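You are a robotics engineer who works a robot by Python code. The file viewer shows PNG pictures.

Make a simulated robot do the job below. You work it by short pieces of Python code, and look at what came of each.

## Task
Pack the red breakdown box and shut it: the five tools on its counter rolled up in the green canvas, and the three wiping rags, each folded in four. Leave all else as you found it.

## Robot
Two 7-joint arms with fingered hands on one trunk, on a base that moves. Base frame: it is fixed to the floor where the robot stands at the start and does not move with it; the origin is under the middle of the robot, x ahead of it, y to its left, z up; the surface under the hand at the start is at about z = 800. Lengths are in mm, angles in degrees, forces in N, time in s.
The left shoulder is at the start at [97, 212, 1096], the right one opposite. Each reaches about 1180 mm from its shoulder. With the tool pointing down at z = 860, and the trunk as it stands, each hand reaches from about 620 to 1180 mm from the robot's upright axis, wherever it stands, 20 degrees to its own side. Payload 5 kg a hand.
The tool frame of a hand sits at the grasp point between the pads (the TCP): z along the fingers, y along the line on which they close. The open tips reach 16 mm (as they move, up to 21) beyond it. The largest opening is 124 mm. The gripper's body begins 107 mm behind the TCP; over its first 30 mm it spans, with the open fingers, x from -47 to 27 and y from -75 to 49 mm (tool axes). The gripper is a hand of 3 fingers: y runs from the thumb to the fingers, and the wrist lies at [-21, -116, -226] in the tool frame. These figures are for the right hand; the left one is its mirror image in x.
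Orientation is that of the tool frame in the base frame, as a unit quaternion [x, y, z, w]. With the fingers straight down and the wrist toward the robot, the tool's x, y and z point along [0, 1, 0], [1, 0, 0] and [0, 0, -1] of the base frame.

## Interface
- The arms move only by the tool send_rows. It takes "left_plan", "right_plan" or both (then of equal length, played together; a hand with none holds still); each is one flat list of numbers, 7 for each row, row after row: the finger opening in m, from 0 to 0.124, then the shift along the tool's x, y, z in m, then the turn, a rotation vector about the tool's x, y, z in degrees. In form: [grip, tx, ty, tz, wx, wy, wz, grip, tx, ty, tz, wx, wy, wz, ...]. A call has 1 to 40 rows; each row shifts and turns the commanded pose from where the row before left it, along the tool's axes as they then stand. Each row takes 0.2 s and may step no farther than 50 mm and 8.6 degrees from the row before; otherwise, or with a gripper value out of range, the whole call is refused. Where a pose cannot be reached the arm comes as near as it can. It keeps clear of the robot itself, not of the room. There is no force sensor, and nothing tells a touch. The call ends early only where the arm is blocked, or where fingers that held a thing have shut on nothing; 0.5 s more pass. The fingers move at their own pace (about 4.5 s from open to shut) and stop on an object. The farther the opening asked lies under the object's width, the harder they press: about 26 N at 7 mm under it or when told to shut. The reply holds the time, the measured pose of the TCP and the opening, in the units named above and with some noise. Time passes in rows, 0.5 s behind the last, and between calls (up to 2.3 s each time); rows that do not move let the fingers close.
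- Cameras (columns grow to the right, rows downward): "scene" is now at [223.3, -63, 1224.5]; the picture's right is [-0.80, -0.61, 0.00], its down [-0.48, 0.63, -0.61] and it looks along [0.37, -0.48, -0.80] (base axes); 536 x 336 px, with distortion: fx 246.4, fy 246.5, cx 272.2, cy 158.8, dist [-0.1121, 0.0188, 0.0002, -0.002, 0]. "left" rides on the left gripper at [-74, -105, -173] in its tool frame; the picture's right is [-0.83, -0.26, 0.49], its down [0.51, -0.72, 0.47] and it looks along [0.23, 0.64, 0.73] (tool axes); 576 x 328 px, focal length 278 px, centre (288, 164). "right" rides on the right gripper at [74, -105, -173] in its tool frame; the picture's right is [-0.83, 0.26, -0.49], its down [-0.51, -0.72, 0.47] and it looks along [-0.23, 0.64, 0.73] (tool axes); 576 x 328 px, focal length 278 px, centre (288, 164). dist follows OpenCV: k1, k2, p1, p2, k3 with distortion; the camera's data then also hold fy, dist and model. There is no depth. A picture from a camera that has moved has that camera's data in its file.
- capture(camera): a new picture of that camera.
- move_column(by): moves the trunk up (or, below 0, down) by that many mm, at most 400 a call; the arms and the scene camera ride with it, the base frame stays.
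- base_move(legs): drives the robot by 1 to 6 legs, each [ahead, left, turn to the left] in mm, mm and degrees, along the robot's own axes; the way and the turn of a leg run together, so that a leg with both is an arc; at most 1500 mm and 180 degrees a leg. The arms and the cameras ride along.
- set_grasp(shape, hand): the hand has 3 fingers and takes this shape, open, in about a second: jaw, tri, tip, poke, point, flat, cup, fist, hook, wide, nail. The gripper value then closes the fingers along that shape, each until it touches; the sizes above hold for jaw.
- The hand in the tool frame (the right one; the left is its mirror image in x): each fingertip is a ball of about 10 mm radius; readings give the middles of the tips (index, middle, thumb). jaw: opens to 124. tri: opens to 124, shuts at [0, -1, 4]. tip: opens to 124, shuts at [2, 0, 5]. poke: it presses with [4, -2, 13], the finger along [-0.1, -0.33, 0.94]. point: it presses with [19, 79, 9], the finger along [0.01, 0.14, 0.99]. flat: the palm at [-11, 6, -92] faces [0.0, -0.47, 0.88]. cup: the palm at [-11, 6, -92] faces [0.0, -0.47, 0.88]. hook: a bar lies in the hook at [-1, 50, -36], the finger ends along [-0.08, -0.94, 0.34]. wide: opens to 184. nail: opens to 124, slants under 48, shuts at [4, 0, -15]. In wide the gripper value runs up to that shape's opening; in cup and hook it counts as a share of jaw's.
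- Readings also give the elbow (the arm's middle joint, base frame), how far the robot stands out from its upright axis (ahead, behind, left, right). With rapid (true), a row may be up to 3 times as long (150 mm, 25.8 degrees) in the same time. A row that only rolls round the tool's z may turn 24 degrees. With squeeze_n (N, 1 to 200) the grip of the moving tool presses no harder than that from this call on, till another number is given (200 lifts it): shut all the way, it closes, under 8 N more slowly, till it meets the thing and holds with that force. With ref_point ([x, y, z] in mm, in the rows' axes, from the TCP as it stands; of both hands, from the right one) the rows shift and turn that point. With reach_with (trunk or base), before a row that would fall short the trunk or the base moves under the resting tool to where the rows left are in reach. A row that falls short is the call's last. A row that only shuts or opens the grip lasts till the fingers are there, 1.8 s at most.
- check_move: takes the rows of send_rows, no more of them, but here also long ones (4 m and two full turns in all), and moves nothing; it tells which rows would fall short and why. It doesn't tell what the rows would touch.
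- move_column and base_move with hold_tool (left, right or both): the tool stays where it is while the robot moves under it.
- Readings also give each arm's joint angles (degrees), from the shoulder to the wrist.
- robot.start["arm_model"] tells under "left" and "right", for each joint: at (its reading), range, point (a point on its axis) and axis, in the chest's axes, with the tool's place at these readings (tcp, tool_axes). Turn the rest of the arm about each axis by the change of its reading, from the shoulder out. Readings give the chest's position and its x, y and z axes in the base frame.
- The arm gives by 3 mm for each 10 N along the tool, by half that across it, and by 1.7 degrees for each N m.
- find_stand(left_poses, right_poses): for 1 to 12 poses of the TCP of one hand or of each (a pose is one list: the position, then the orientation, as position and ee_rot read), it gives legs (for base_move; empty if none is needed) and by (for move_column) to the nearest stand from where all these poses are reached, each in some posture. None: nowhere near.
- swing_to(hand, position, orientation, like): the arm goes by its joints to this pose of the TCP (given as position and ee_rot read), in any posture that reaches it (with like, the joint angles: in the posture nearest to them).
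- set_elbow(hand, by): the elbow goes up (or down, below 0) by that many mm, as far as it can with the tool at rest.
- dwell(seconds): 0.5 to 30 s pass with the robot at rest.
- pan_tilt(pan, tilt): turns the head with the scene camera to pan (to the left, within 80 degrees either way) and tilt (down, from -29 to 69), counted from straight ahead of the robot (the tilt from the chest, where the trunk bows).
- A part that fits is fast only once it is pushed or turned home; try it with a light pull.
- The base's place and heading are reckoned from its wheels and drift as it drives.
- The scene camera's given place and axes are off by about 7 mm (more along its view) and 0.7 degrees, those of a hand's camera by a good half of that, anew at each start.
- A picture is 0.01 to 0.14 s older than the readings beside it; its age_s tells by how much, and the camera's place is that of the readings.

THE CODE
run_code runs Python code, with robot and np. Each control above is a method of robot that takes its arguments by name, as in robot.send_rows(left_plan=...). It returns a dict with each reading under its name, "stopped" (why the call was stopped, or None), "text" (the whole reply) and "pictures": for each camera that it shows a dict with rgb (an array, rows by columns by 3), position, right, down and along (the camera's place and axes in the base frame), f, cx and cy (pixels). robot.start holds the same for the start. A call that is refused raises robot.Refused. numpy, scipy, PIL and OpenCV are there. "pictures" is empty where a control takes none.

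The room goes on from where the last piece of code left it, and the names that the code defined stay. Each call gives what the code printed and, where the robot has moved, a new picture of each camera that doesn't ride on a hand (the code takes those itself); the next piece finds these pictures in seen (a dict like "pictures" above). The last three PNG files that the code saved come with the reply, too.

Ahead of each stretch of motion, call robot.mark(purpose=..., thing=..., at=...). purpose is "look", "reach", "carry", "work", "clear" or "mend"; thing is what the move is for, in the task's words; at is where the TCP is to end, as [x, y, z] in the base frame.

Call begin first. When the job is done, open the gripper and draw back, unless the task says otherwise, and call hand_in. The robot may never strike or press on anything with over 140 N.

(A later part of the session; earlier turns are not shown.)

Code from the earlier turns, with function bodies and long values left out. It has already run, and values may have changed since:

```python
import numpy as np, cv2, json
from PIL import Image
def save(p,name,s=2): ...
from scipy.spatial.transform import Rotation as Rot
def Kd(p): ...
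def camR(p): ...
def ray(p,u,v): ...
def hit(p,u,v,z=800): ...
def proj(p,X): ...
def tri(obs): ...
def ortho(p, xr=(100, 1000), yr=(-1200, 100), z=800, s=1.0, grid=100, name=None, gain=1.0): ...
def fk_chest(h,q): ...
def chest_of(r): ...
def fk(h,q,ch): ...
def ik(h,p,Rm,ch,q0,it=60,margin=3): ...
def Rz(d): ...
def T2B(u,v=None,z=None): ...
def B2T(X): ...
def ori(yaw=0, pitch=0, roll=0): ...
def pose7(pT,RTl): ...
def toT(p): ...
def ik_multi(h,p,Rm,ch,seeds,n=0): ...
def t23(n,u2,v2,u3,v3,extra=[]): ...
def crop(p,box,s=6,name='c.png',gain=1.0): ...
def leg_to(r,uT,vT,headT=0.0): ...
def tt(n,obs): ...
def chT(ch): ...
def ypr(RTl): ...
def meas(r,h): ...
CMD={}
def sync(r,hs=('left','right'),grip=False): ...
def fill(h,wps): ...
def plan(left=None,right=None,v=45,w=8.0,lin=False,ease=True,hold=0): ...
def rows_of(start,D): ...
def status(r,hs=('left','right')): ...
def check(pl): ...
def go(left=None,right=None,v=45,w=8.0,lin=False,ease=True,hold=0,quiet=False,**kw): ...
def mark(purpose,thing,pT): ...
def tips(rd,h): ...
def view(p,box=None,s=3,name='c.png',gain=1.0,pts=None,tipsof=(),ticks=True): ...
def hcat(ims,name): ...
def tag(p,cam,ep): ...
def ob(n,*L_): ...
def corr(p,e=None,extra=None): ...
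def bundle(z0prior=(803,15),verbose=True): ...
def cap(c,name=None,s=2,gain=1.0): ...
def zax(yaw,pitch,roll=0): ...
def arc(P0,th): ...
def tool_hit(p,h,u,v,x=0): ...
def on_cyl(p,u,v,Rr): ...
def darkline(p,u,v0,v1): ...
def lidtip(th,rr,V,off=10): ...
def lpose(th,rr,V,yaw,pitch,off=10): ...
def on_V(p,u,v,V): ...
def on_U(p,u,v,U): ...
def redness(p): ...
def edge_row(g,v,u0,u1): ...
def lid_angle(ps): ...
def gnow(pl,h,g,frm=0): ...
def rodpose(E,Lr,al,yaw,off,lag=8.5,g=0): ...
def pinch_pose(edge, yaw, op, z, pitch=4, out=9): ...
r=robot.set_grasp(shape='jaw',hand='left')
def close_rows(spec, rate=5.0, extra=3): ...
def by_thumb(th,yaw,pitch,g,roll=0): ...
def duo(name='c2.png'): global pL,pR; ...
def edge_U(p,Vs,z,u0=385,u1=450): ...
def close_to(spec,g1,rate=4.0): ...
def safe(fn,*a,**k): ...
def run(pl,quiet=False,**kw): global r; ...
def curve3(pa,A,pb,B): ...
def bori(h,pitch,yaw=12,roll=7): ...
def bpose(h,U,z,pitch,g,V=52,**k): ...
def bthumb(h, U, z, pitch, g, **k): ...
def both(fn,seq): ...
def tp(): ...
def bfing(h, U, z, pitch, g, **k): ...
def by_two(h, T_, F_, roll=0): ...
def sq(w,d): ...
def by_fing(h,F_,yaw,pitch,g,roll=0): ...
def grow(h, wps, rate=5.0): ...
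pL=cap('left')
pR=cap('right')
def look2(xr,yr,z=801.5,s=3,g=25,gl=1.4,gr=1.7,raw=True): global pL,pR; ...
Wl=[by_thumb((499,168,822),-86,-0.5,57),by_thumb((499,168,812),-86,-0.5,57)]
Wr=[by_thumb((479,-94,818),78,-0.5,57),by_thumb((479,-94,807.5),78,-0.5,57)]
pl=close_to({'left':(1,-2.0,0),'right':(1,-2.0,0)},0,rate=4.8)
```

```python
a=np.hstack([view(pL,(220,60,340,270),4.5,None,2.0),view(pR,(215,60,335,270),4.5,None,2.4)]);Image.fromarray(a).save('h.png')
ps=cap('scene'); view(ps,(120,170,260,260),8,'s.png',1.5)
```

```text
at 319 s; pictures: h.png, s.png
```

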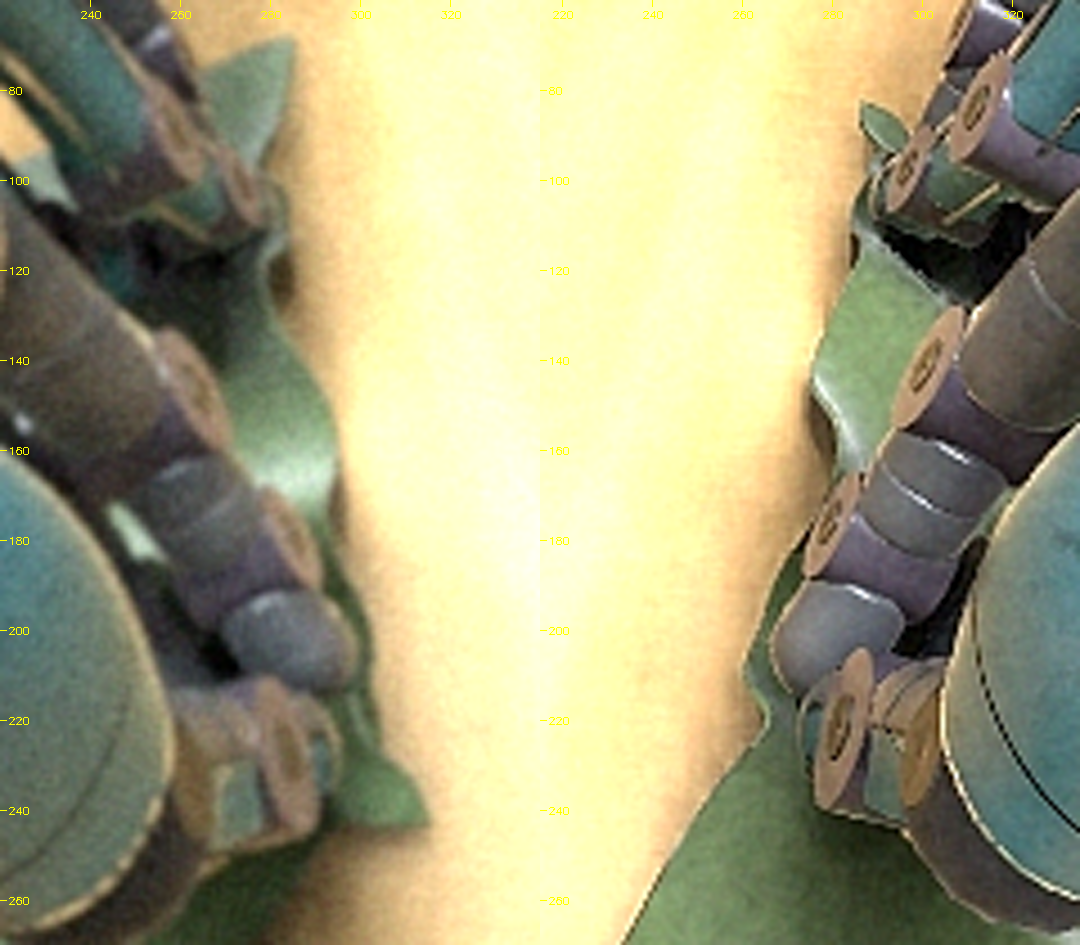

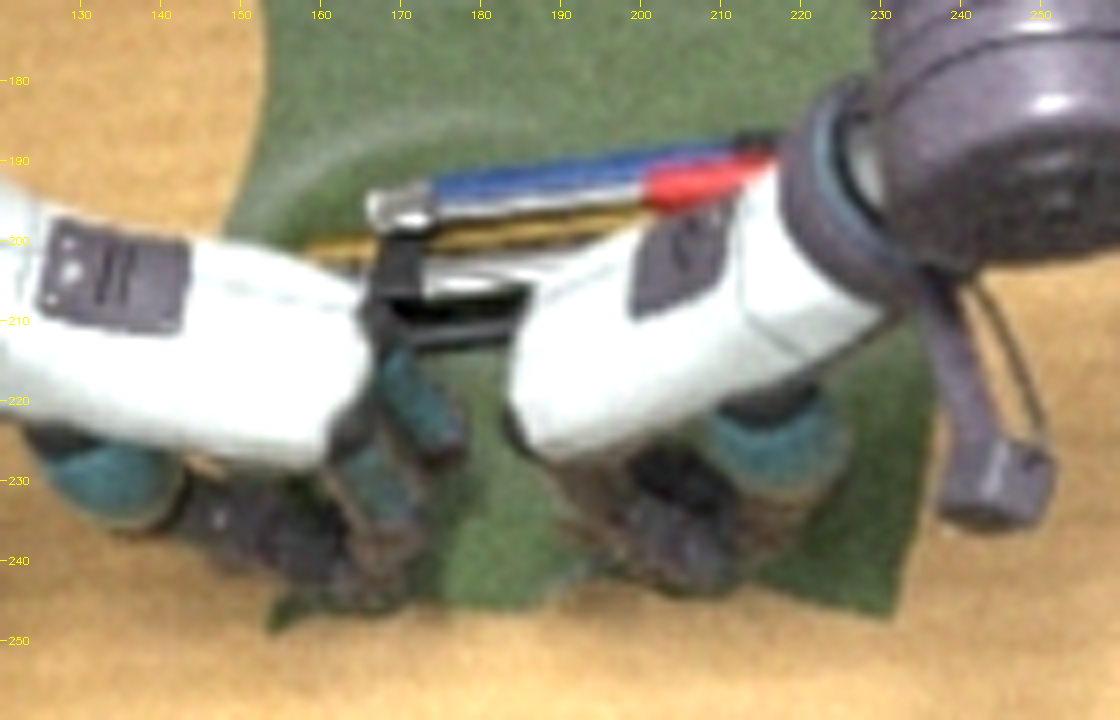

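```python
safe(go,left=[[None,None,CMD['left'][2]+20]],right=[[None,None,CMD['right'][2]+20]],v=10)
tp(); look2(None,None)
```

```text
STOP: stopped in row 3 (right hand): the held thing left the tool; the commanded pose is now the measured one ['stopped in row 3 (right hand): the held thing left the tool; the commanded pose is now the measured one']
left at [503.8, 101.8, 834.0, -86.3, -0.6, 0.0, 4.0] err [0.2, 0.1, 0.5, -0.3, -0.1, 0.0] q [92, 66, -88, 114, 102, -50, -52] elb [203.0, 506.0, 1174.0]
right at [492.5, -29.4, 829.8, 77.9, -0.6, -0.1, 0.0] err [-0.3, -0.5, 0.8, -0.1, -0.1, -0.1] q [104, 35, -105, 117, 62, -40, 16] elb [448.0, -570.0, 1175.0]
resynced
[[498.0, 91.0, 830.0], [519.0, 96.0, 831.0], [504.0, 106.0, 833.0]] [[485.0, -20.0, 823.0], [509.0, -28.0, 825.0], [492.0, -37.0, 826.0]] 4.0 0.0
at 321 s; pictures: scene, h.png
```

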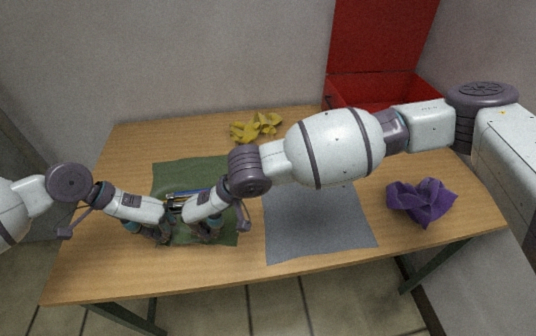

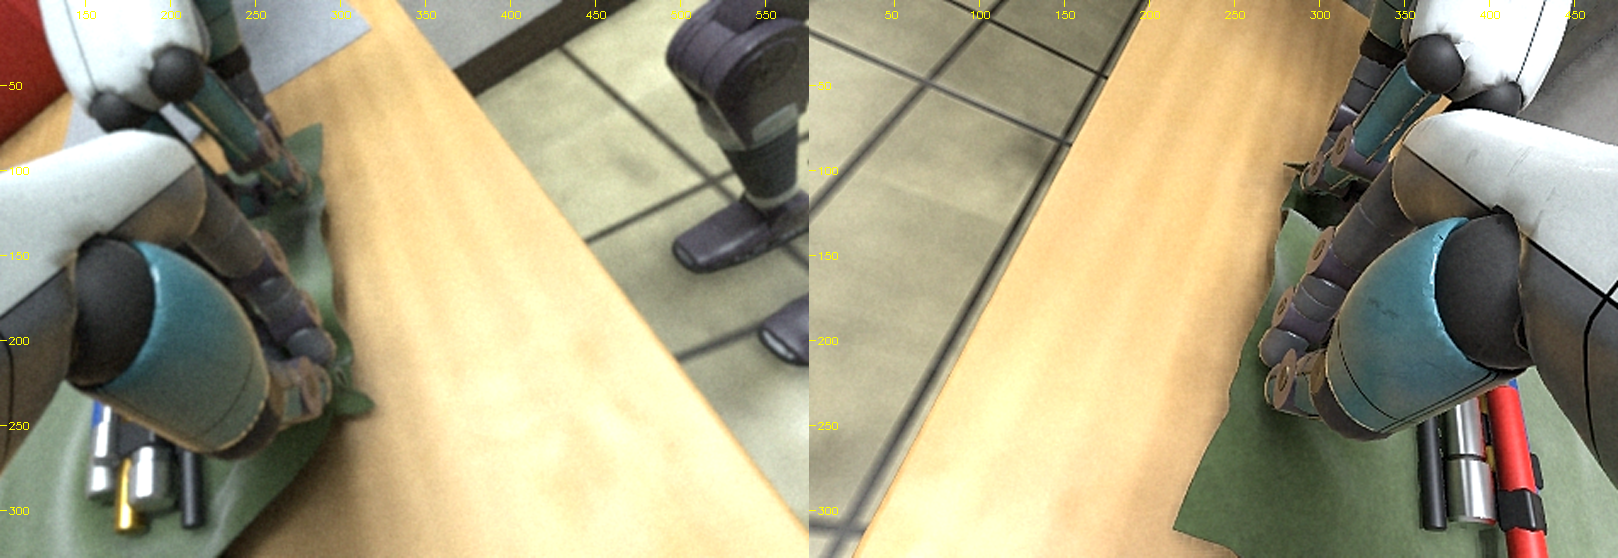

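```python
c=hit(pR,214,311,801.5); print(c, hit(pR,246,240,801.5))
CMD['left'][6]=0; CMD['right'][6]=0
Wr=[by_thumb((c[0]+19,c[1]+12,826),78,1,70)]
Dr=grow('right',Wr)
l0=CMD['left'].copy(); l1=l0.copy(); l1[1]+=28; l1[2]+=4
Dl=np.array([l0+(l1-l0)*min(1,(i+1)/6) for i in range(len(Dr))])
mark('mend','green canvas',Wr[-1][:3])
safe(run,{'left':Dl,'right':Dr})
tp(); look2((430,600),((0,225),(-150,75)))
```

```text
[460.89770717 -95.82742089 801.5       ] [473.83310788 -45.65981731 801.5       ]
left at [504.3, 129.5, 838.3, -86.3, -0.6, 0.0, 4.0] err [0.4, -0.2, 0.3, 0.0, 0.0, 0.0] q [92, 68, -87, 113, 105, -52, -56] elb [186.0, 514.0, 1179.0]
right at [489.2, -40.1, 830.5, 78.1, 1.1, 0.1, 56.8] err [0.1, 0.2, -0.1, 0.1, 0.1, 0.1] q [103, 37, -104, 119, 61, -39, 16] elb [438.0, -586.0, 1172.0]
[[498.0, 119.0, 834.0], [520.0, 123.0, 835.0], [505.0, 134.0, 837.0]] [[489.0, 2.0, 826.0], [513.0, -4.0, 826.0], [481.0, -80.0, 826.0]] 4.0 56.8
at 326 s; pictures: scene, h.png, o.png
```

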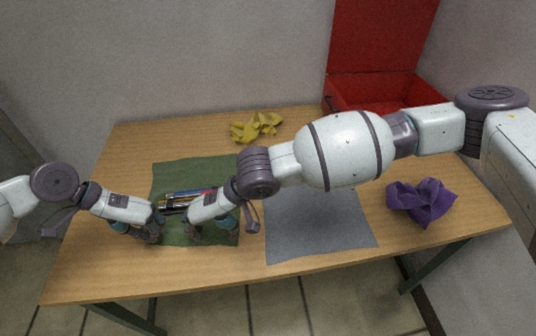

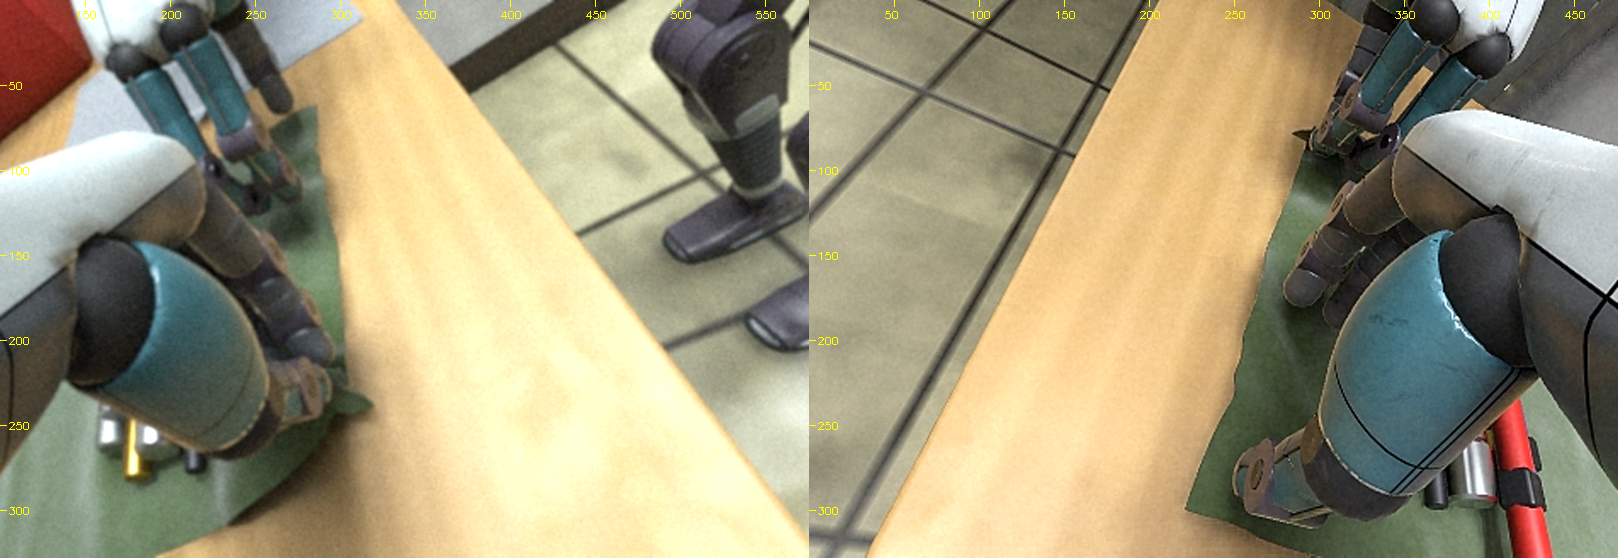

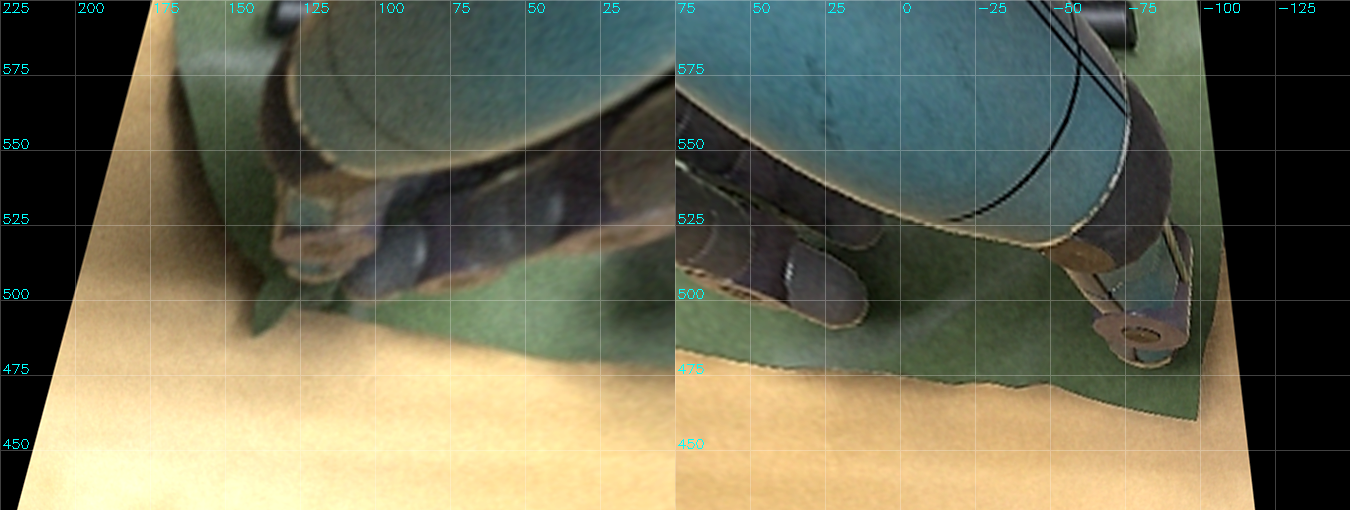

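```python
Wr=[by_thumb((478,-87,816),78,1.2,70),by_thumb((478,-87,806.5),78,1.2,70)]
safe(go,right=Wr,v=[8,4],w=4,lin=True,quiet=True)
status(r,['right']); tp()
pl=close_to({'right':(1,-1.0,0.5)},36,rate=4.8)
safe(run,pl,squeeze_n=25)
tp(); pR=cap('right'); a=view(pR,(180,100,380,328),3.5,None,2.2); pL=cap('left'); b=view(pL,(200,20,340,180),5,None,1.8); Image.fromarray(np.hstack([a[:798],b[:798]])).save('h.png')
```

```text
right at [486.3, -42.9, 814.4, 78.1, 0.7, -0.0, 69.3] err [-0.9, 0.7, 3.2, 0.1, -0.5, -0.0] q [102, 37, -105, 118, 60, -39, 16] elb [436.0, -586.0, 1162.0]
[[498.0, 119.0, 834.0], [519.0, 123.0, 835.0], [504.0, 134.0, 837.0]] [[488.0, 2.0, 811.0], [511.0, -2.0, 810.0], [477.0, -89.0, 811.0]] 4.0 69.3
right at [489.8, -26.6, 811.4, 78.1, 1.6, 0.1, 27.4] err [-0.9, 0.3, 1.2, 0.1, -0.1, 0.1] q [101, 35, -104, 117, 59, -38, 16] elb [440.0, -574.0, 1154.0]
[[498.0, 119.0, 835.0], [519.0, 124.0, 835.0], [504.0, 135.0, 837.0]] [[485.0, -9.0, 809.0], [509.0, -9.0, 810.0], [486.0, -33.0, 814.0]] 4.0 27.4
at 331 s; pictures: scene, h.png
```

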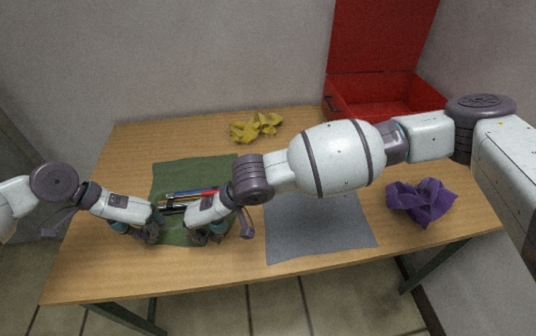

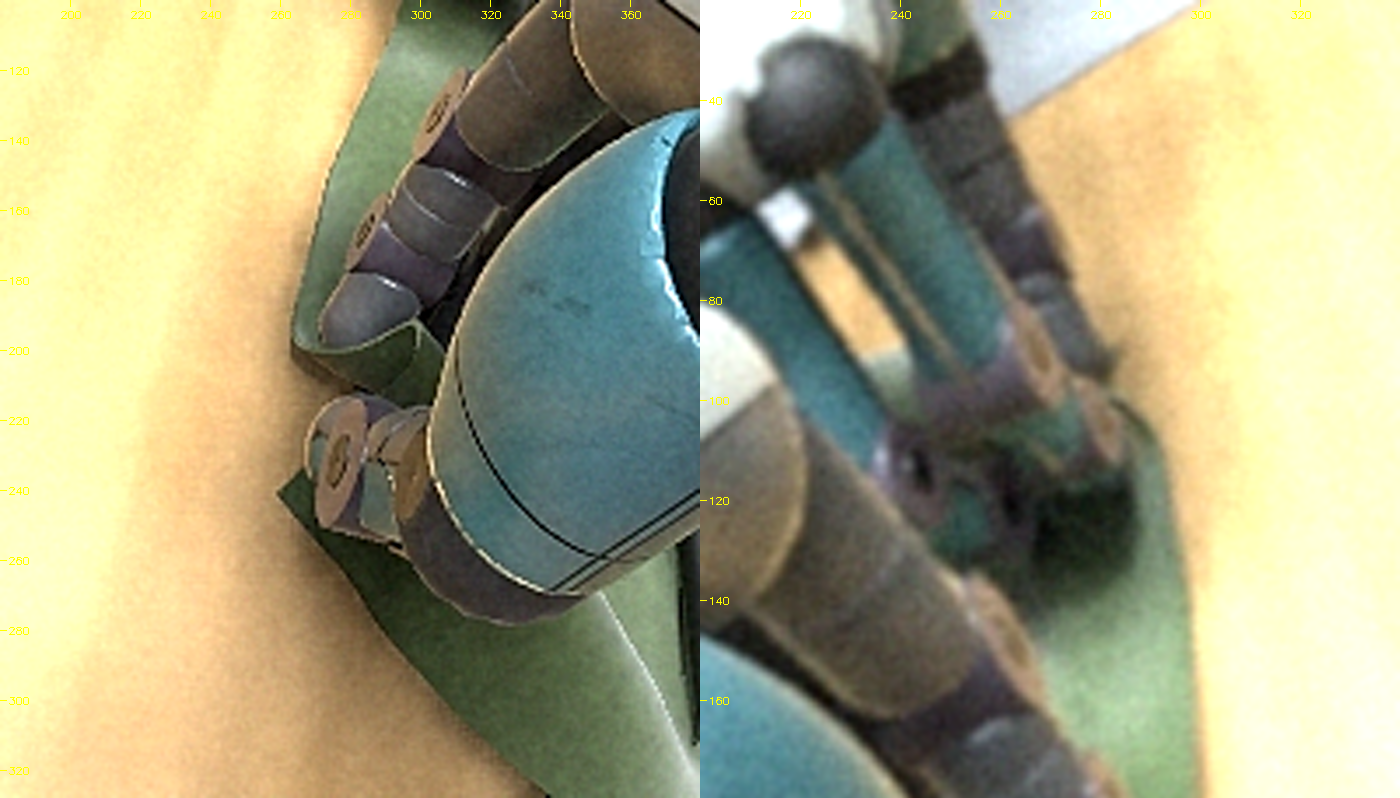

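```python
c0=CMD['right'].copy()
D=[]
for i,g in enumerate((28,21,14,7,0,0)):
    d=c0.copy(); d[1]+=min(i+1,4)*1.2; d[0]+=min(i+1,4)*0.25; d[6]=g; D.append(d)
safe(run,{'right':np.array(D)},squeeze_n=25,quiet=True); tp()
mark('work','green canvas',[660,-25,845])
safe(go,right=[[494,-32,836,78,1,0,0]],v=10)
tp(); look2(None,None)
```

```text
[[497.0, 119.0, 835.0], [519.0, 124.0, 836.0], [504.0, 134.0, 837.0]] [[485.0, -9.0, 809.0], [509.0, -14.0, 809.0], [488.0, -27.0, 811.0]] 4.0 11.2
right at [493.5, -31.3, 836.6, 77.9, 0.8, 0.0, 4.3] err [-0.5, 0.7, 0.6, -0.1, -0.2, 0.0] q [104, 36, -104, 118, 62, -40, 16] elb [442.0, -578.0, 1175.0]
[[498.0, 119.0, 834.0], [519.0, 124.0, 835.0], [504.0, 134.0, 837.0]] [[487.0, -18.0, 833.0], [511.0, -25.0, 833.0], [491.0, -37.0, 836.0]] 4.0 4.3
at 334 s; pictures: scene, h.png
```

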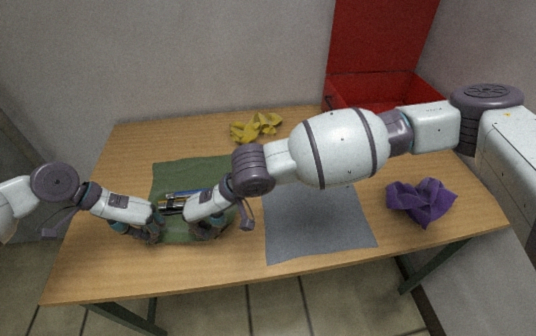

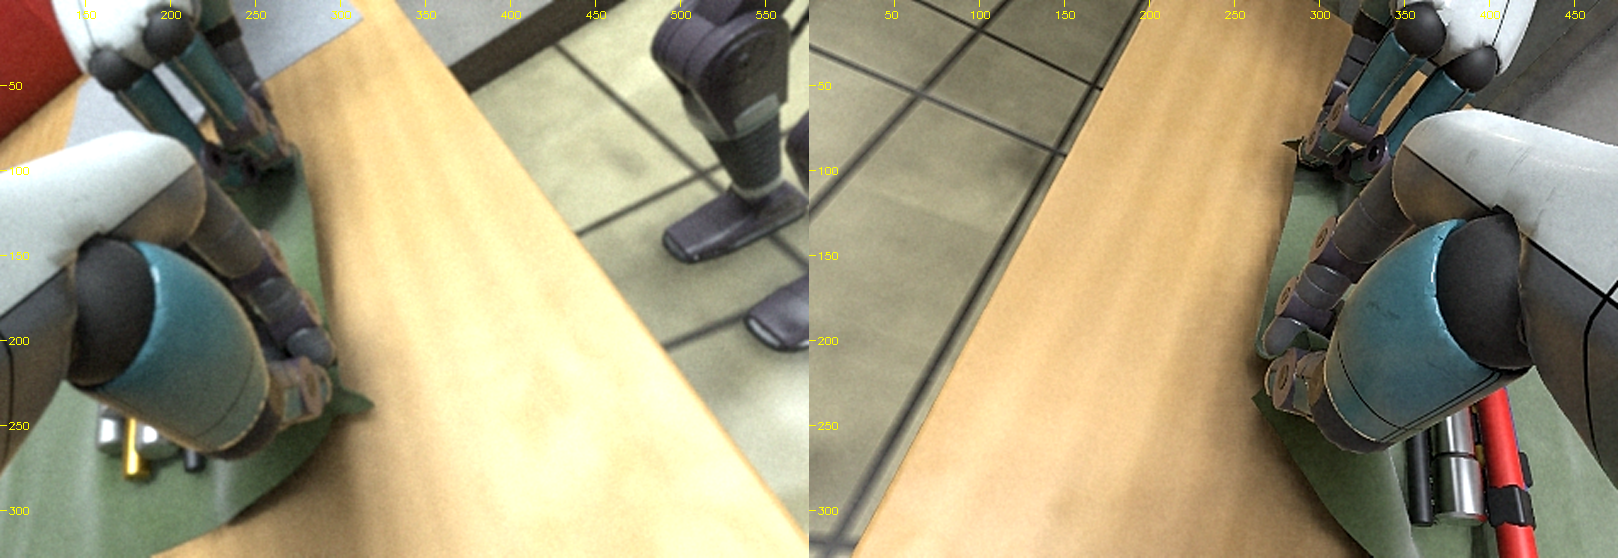

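```python
def tilt(yaw,a,pitch=0,roll=0):
    # hand at yaw, then tipped about the V axis (a>0: tips point forward)
    return ypr(Rot.from_euler('y',-a,degrees=True).as_matrix()@ori(yaw,pitch,roll))
path=[(522,862,-8),(562,886,-18),(610,886,-29),(648,868,-39),(668,843,-46)]
Wl=[[u+10,v,z+4,*tilt(-86,a),0] for (u,z,a),v in zip(path,(127,124,121,119,119))]
Wr=[[u-3,v,z,*tilt(80,a),0] for (u,z,a),v in zip(path,(-35,-39,-42,-44,-44))]
print(np.round(Wl,0),np.round(Wr,0))
pl=plan(left=Wl,right=Wr,v=22,w=6)
c=check(pl)
```

```text
[[532. 127. 866. -86.  -1.  -8.   0.]
 [572. 124. 890. -86.  -1. -18.   0.]
 [620. 121. 890. -85.  -2. -29.   0.]
 [658. 119. 872. -85.  -3. -39.   0.]
 [678. 119. 847. -84.  -4. -46.   0.]] [[519. -35. 862.  80.  -1.   8.   0.]
 [559. -39. 886.  79.  -3.  18.   0.]
 [607. -42. 886.  79.  -5.  29.   0.]
 [645. -44. 868.  77.  -8.  38.   0.]
 [665. -44. 843.  76. -10.  45.   0.]]
check(11 rows): every row is in reach
left fingertips at the last pose, as now bent (base frame): [[665.0, -142.0, 848.0], [681.0, -144.0, 833.0], [677.0, -130.0, 845.0]]
right fingertips at the last pose, as now bent (base frame): [[601.0, -268.0, 845.0], [615.0, -279.0, 828.0], [599.0, -287.0, 844.0]]
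at 334 s; pictures: scene
```

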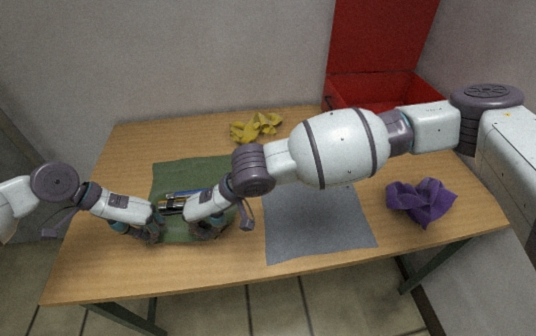

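```python
safe(go,left=Wl[:4],right=Wr[:4],v=22,w=6)
tp(); look2(None,None)
ps=cap('scene'); view(ps,(110,140,290,260),7,'s.png',1.4)
```

```text
left at [657.8, 119.1, 872.4, -84.8, -3.3, -38.9, 0.0] err [-0.2, 0.1, 0.4, 0.1, -0.0, -0.0] q [98, 35, -87, 56, 128, -96, -57] elb [393.0, 341.0, 1145.0]
right at [644.6, -43.9, 868.6, 76.9, -8.4, 38.0, 4.0] err [-0.4, 0.1, 0.6, -0.3, -0.4, -0.3] q [100, 21, -92, 67, 128, -71, -31] elb [481.0, -466.0, 1144.0]
[[647.0, 111.0, 876.0], [667.0, 113.0, 859.0], [657.0, 122.0, 871.0]] [[637.0, -31.0, 869.0], [655.0, -37.0, 855.0], [642.0, -50.0, 869.0]] 0.0 4.0
at 337 s; pictures: scene, h.png, s.png
```

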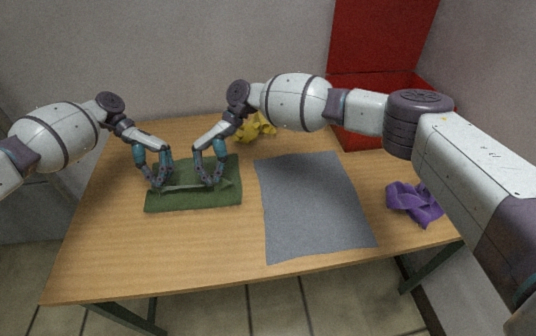

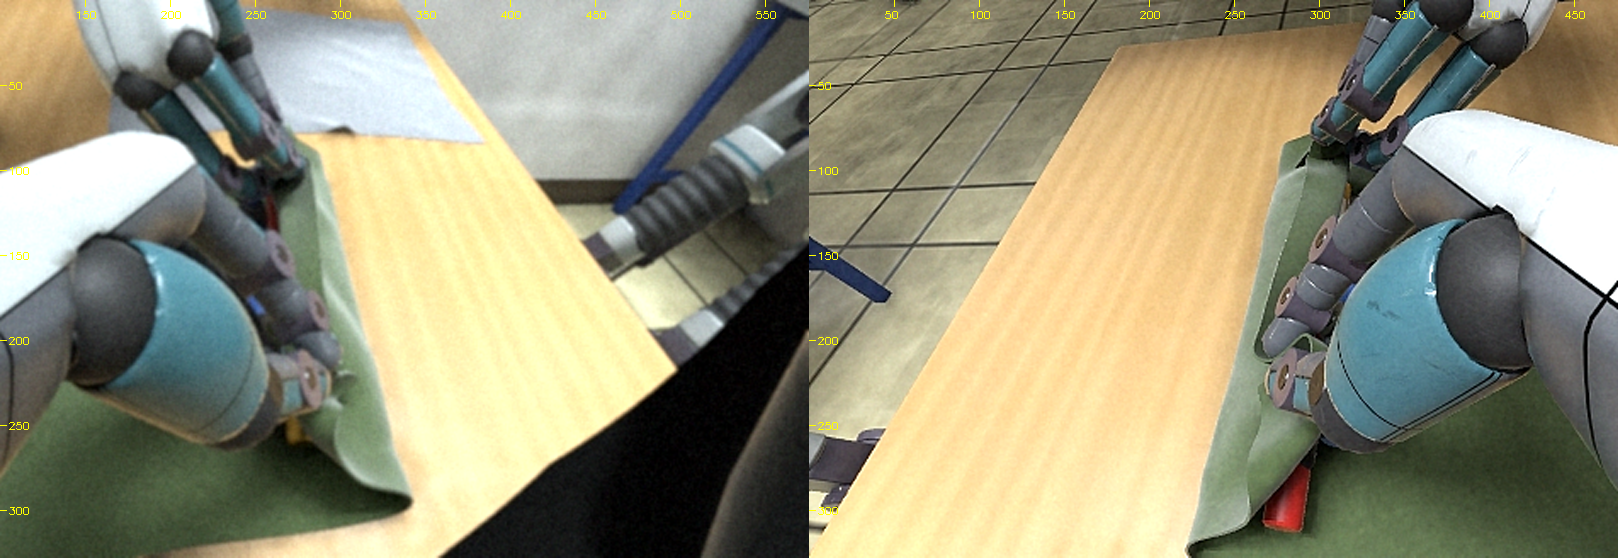

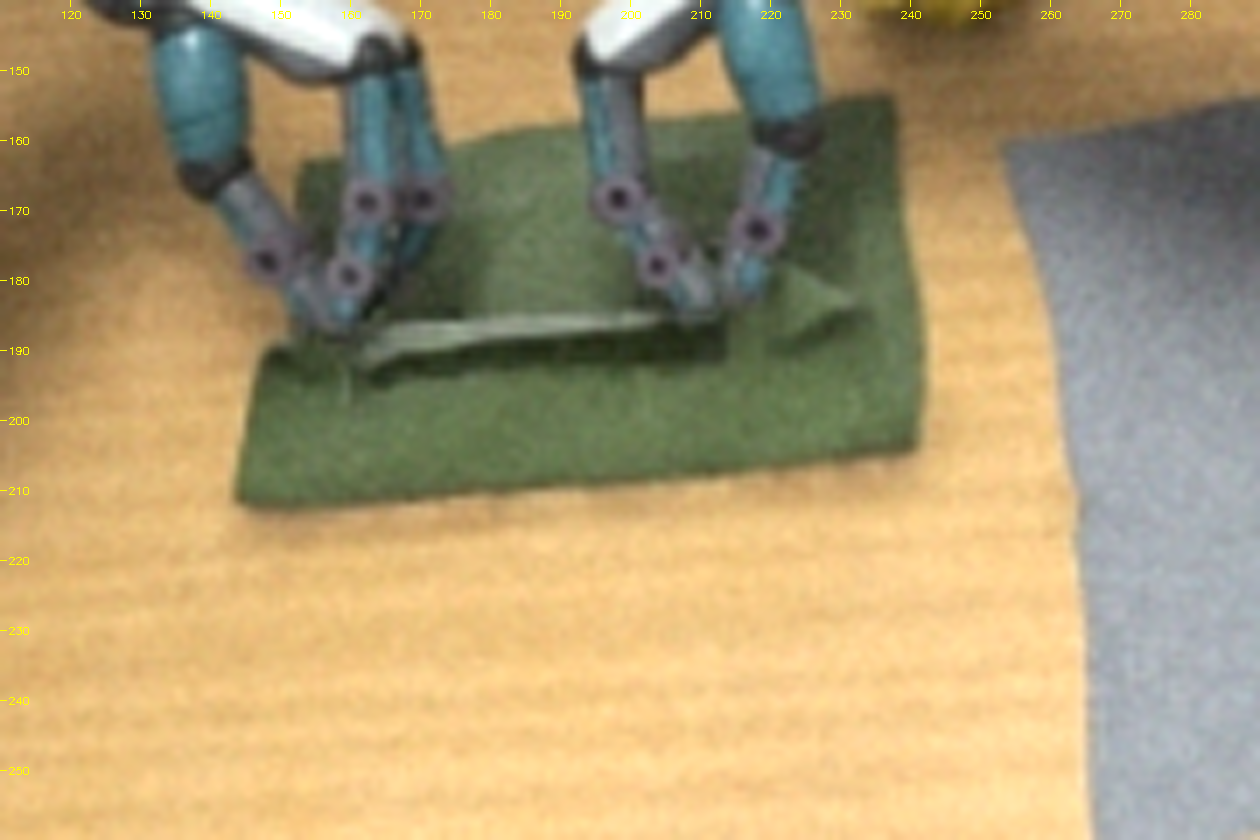

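```python
Wl2=[[684,121,842,*tilt(-86,-46),0]]; Wr2=[[671,-46,838,*tilt(80,-46),0]]
safe(go,left=Wl2,right=Wr2,v=12,w=6)
tp(); look2(None,None)
ps=cap('scene'); view(ps,(110,140,290,230),7,'s.png',1.4)
```

```text
left at [683.8, 120.6, 842.5, -84.2, -4.1, -45.6, 0.0] err [-0.2, -0.4, 0.5, 0.1, 0.0, 0.3] q [97, 24, -88, 34, 129, -106, -63] elb [432.0, 257.0, 1121.0]
right at [672.5, -45.3, 843.9, 75.6, -10.3, 45.0, 4.6] err [1.5, 0.7, 5.9, -0.1, -0.1, -0.1] q [98, 14, -92, 50, 133, -81, -36] elb [487.0, -407.0, 1122.0]
[[674.0, 113.0, 847.0], [691.0, 115.0, 828.0], [683.0, 123.0, 842.0]] [[665.0, -34.0, 846.0], [682.0, -41.0, 830.0], [670.0, -51.0, 845.0]] 0.0 4.6
at 338 s; pictures: scene, h.png, s.png
```

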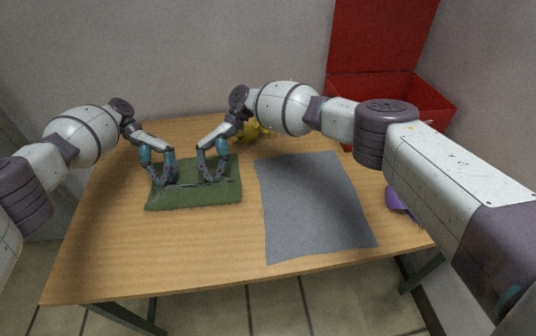

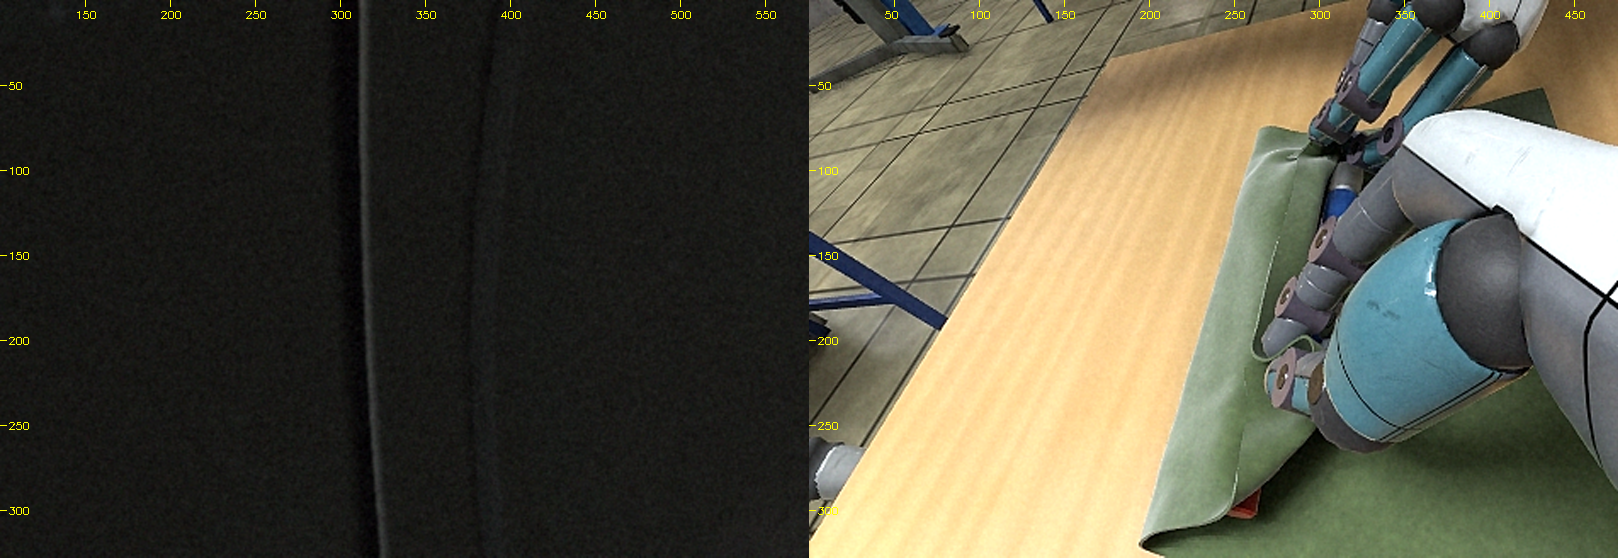

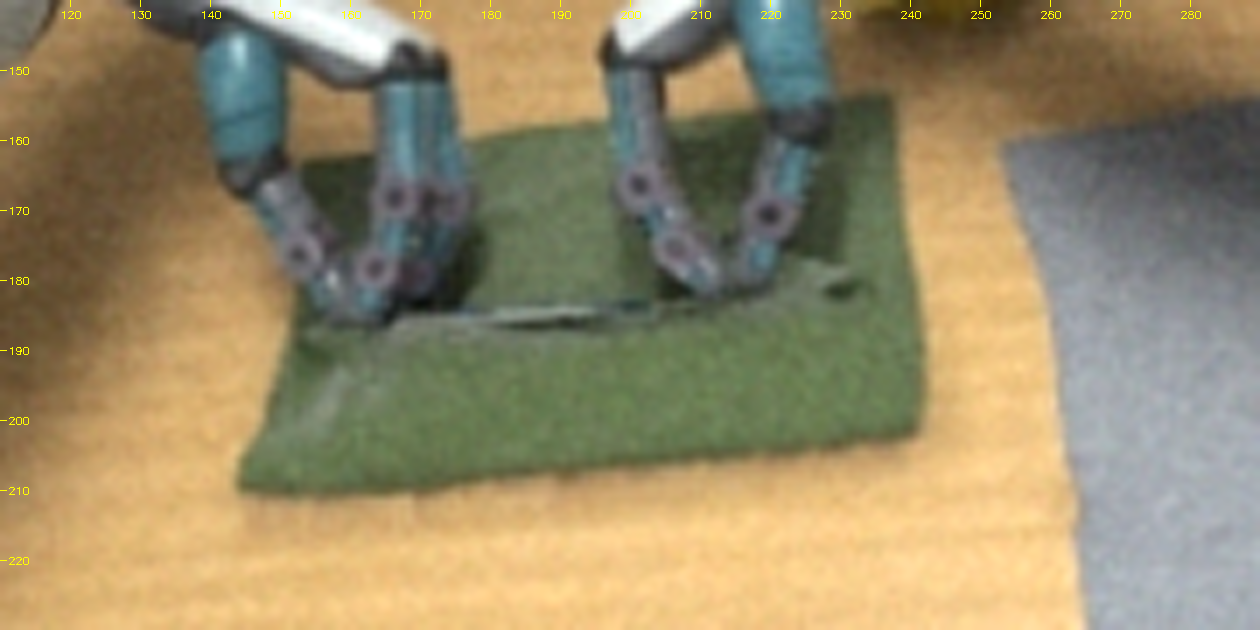

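```python
def lerp(a,b,n): a=np.array(a,float);b=np.array(b,float); return [a+(b-a)*(i+1)/n for i in range(n)]
l0=CMD['left'].copy(); r0=CMD['right'].copy()
l1=l0+[3,10,4,0,0,0,0]; r1=r0+[3,-12,9,0,0,0,0]; l1[6]=r1[6]=34
l2=np.array([715,150,880,*tilt(-80,-30),45]); r2=np.array([702,-78,880,*tilt(74,-30),45])
Dl=np.array(lerp(l0,l1,7)+lerp(l1,l2,4)); Dr=np.array(lerp(r0,r1,7)+lerp(r1,r2,4))
Dl[:7,6]=Dr[:7,6]=40
mark('clear','green canvas',r2[:3])
safe(run,{'left':Dl,'right':Dr})
tp(); look2(None,None)
ps=cap('scene'); view(ps,(110,140,290,230),7,'s.png',1.4)
```

```text
left at [715.1, 149.5, 879.8, -78.6, -5.7, -29.7, 44.2] err [0.1, -0.5, -0.2, -0.1, 0.0, -0.2] q [101, 35, -88, 51, 125, -90, -60] elb [400.0, 339.0, 1165.0]
right at [702.1, -77.9, 879.8, 72.1, -8.9, 29.0, 45.5] err [0.1, 0.1, -0.2, 0.4, 0.2, 0.2] q [104, 24, -94, 66, 124, -67, -30] elb [483.0, -485.0, 1174.0]
[[710.0, 116.0, 878.0], [731.0, 121.0, 864.0], [708.0, 182.0, 880.0]] [[701.0, -45.0, 875.0], [720.0, -51.0, 863.0], [693.0, -110.0, 883.0]] 44.2 45.5
at 341 s; pictures: scene, h.png, s.png
```

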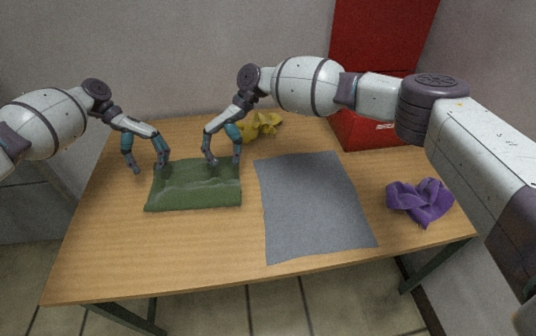

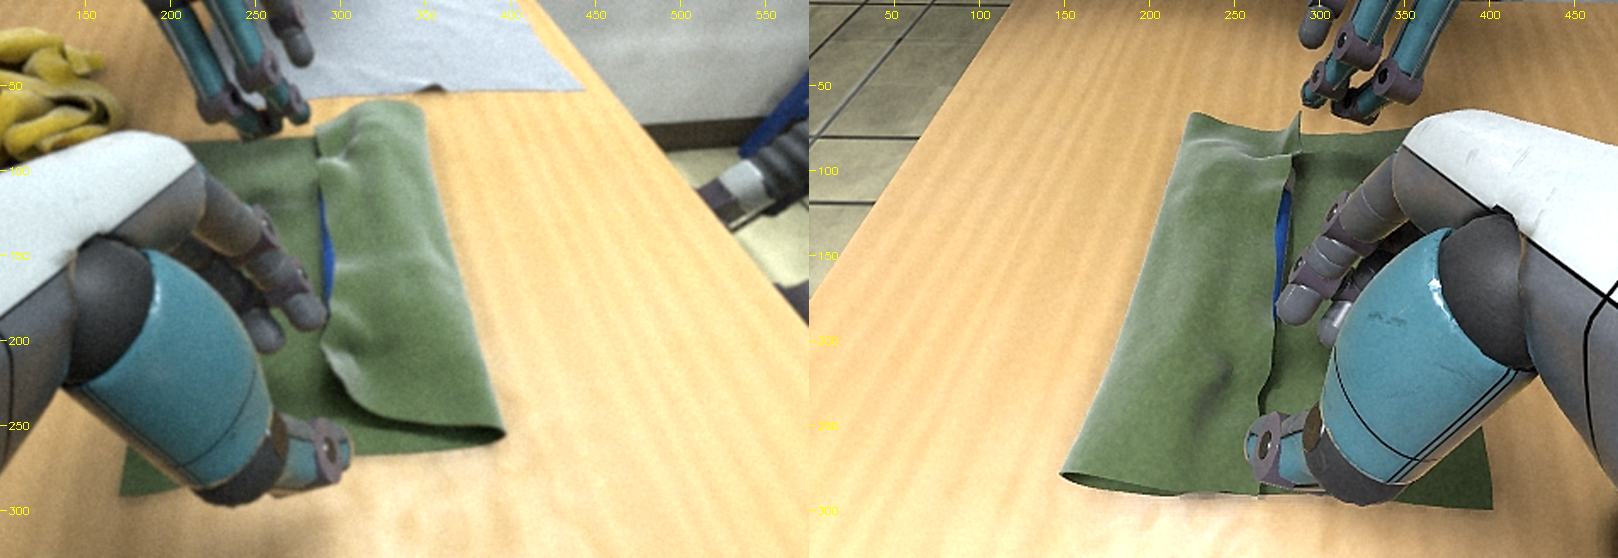

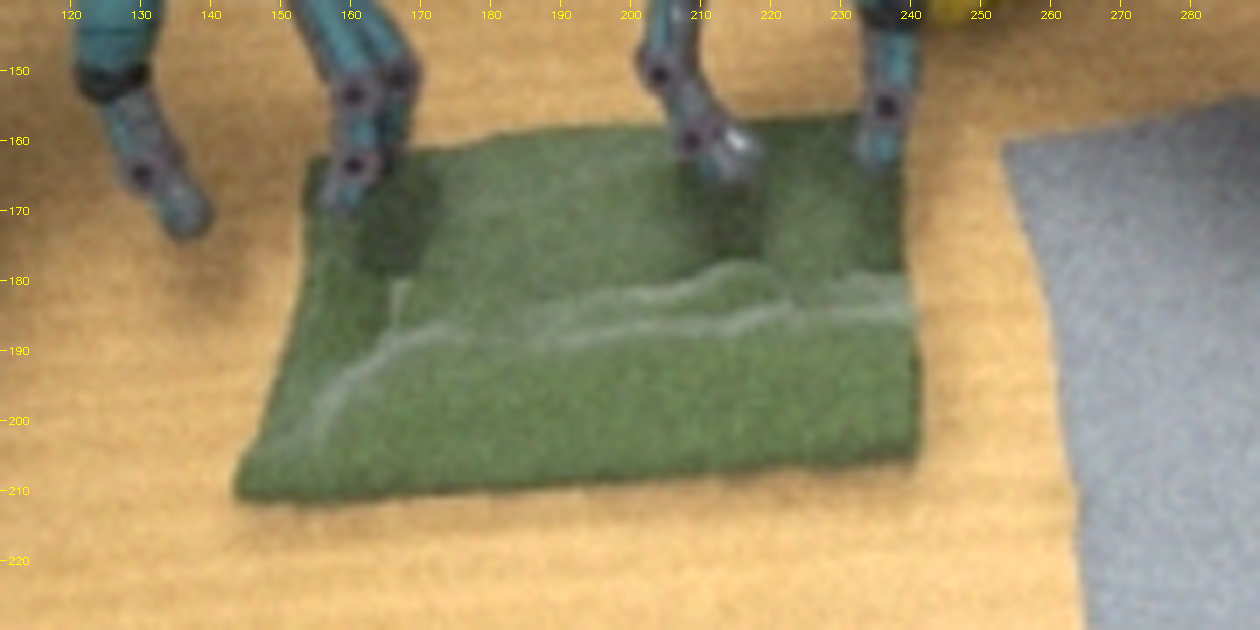

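```python
a=ortho(pR,(560,860),(-150,200),z=812,s=2.4,grid=25,name=None,gain=1.6);b=ortho(pL,(560,860),(-150,200),z=816,s=2.4,grid=25,name=None,gain=1.3)
Image.fromarray(np.hstack([np.asarray(b),np.asarray(a)])).save('o.png')
print(pL['position'],pR['position'])
print('far corners',hit(pL,170,292,805.5),hit(pR,402,299,801.5))
```

```text
[ 718.80429527  239.21447351 1073.91012237] [ 704.49435564 -160.14496242 1074.76962821]
far corners [815.5104908  172.40462573 805.5       ] [ 804.25424204 -121.0340878   801.5       ]
at 341 s; pictures: o.png
```

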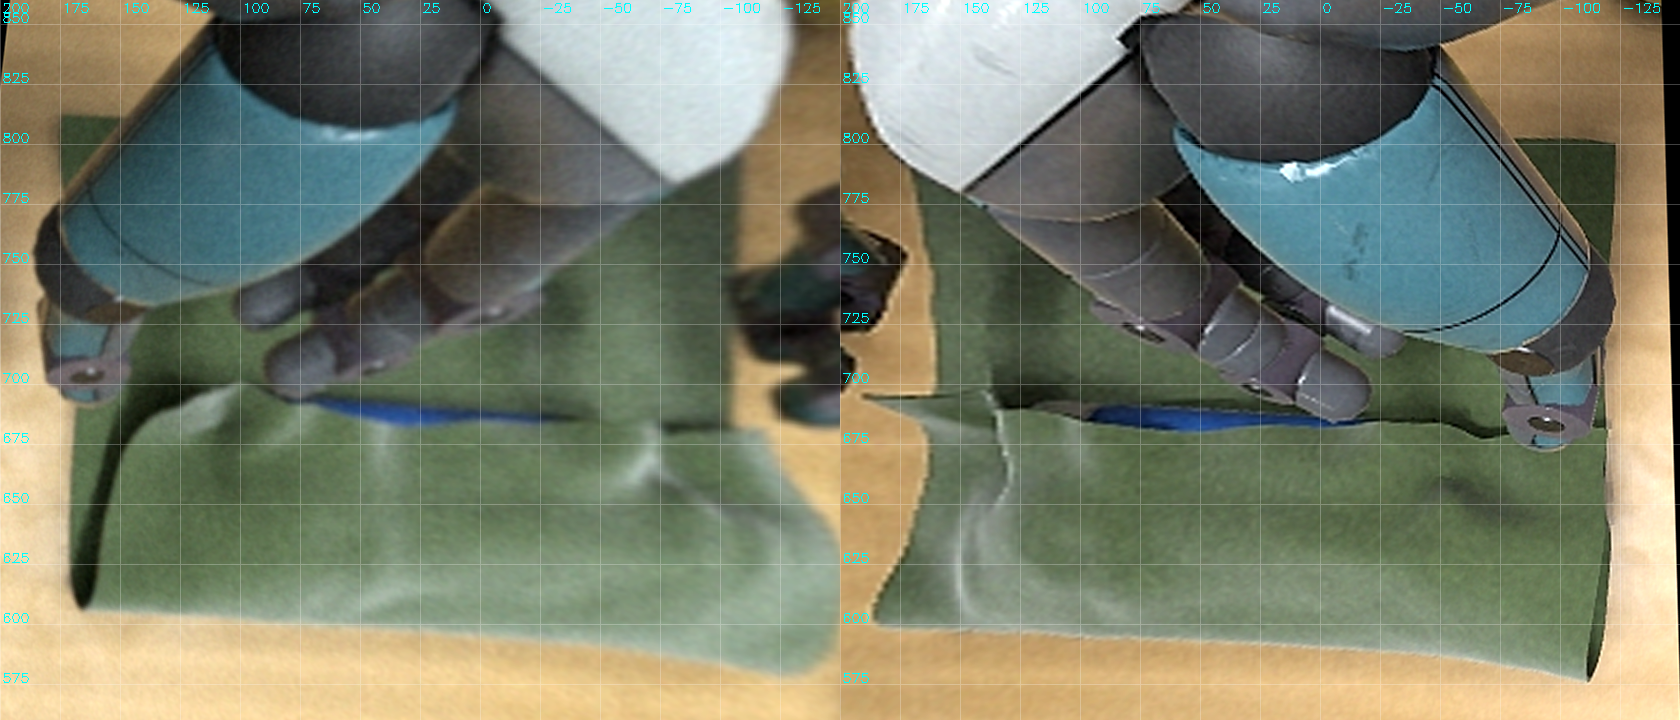

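```python
def by_index(h,P_,o,g):
    s=1 if h=='right' else -1
    return [*(np.array(P_,float)-ori(*o)@np.array([8.6*s,g/2+9.7,4.8])),*o,g]
oL=tilt(-87,5); oR=tilt(82,5)
st=[(-2,30),(-2,19.3),(6,18.2),(13.5,13.5),(18,6),(17,2),(8,2)]
Wl=[by_index('left',(684+du,92,814.5+dz),oL,45) for du,dz in st]
Wr=[by_index('right',(677+du,-28,810.5+dz),oR,45) for du,dz in st]
pl=plan(left=Wl,right=Wr,v=[25,6,6,6,6,6,6],w=7)
mark('work','green canvas',Wr[-1][:3])
safe(go,left=Wl[:2],right=Wr[:2],v=[25,6],w=7); tp()
look2(None,None)
```

```text
left at [688.0, 124.4, 840.2, -86.8, 0.1, 5.0, 44.2] err [-0.5, -0.2, 1.0, 0.2, -0.1, 0.0] q [96, 52, -86, 86, 112, -56, -69] elb [301.0, 443.0, 1160.0]
right at [677.7, -60.7, 837.1, 81.8, 0.8, -4.7, 45.5] err [-0.9, 0.4, 2.2, -0.2, 0.1, 0.3] q [107, 32, -103, 93, 92, -36, -24] elb [461.0, -549.0, 1194.0]
[[683.0, 92.0, 834.0], [707.0, 93.0, 836.0], [686.0, 157.0, 836.0]] [[676.0, -28.0, 832.0], [698.0, -31.0, 834.0], [673.0, -94.0, 835.0]] 44.2 45.5
at 344 s; pictures: scene, h.png
```

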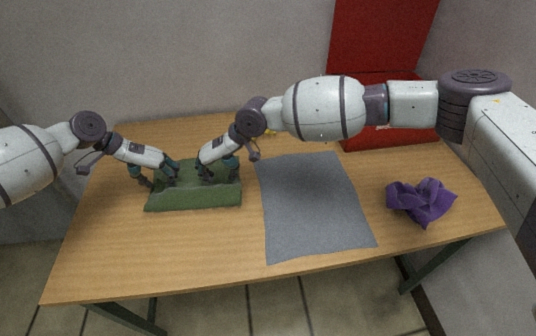

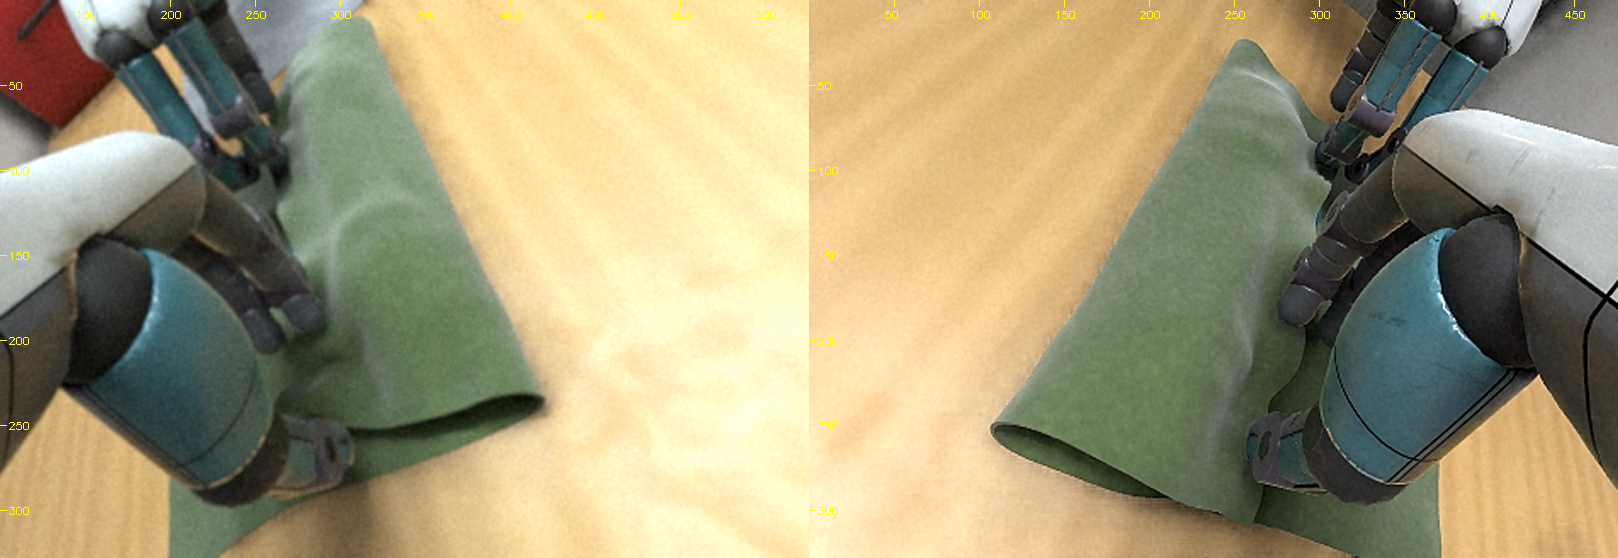

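```python
st=[(6,18.8),(13.5,14),(18,6.5),(17,2),(8,2)]
Wl=[by_index('left',(684+du,92,814.5+dz),oL,45) for du,dz in st]
Wr=[by_index('right',(677+du,v,811+dz),oR,45) for (du,dz),v in zip(st,(-24,-22,-22,-22,-22))]
safe(go,left=Wl,right=Wr,v=6,w=7); tp()
look2((560,760),(-150,200),z=812,s=2.4)
```

```text
left at [698.9, 124.7, 821.2, -86.8, 0.1, 5.0, 45.5] err [0.5, 0.1, -0.7, 0.2, -0.1, 0.0] q [94, 50, -85, 84, 111, -56, -71] elb [308.0, 435.0, 1147.0]
right at [688.5, -54.9, 818.3, 81.8, 0.8, -5.1, 46.5] err [-0.1, 0.2, 0.2, -0.2, 0.1, -0.2] q [106, 30, -103, 90, 92, -35, -25] elb [465.0, -538.0, 1183.0]
[[692.0, 93.0, 815.0], [718.0, 94.0, 817.0], [698.0, 159.0, 818.0]] [[686.0, -22.0, 813.0], [708.0, -25.0, 815.0], [684.0, -88.0, 816.0]] 45.5 46.5
at 346 s; pictures: scene, h.png, o.png
```

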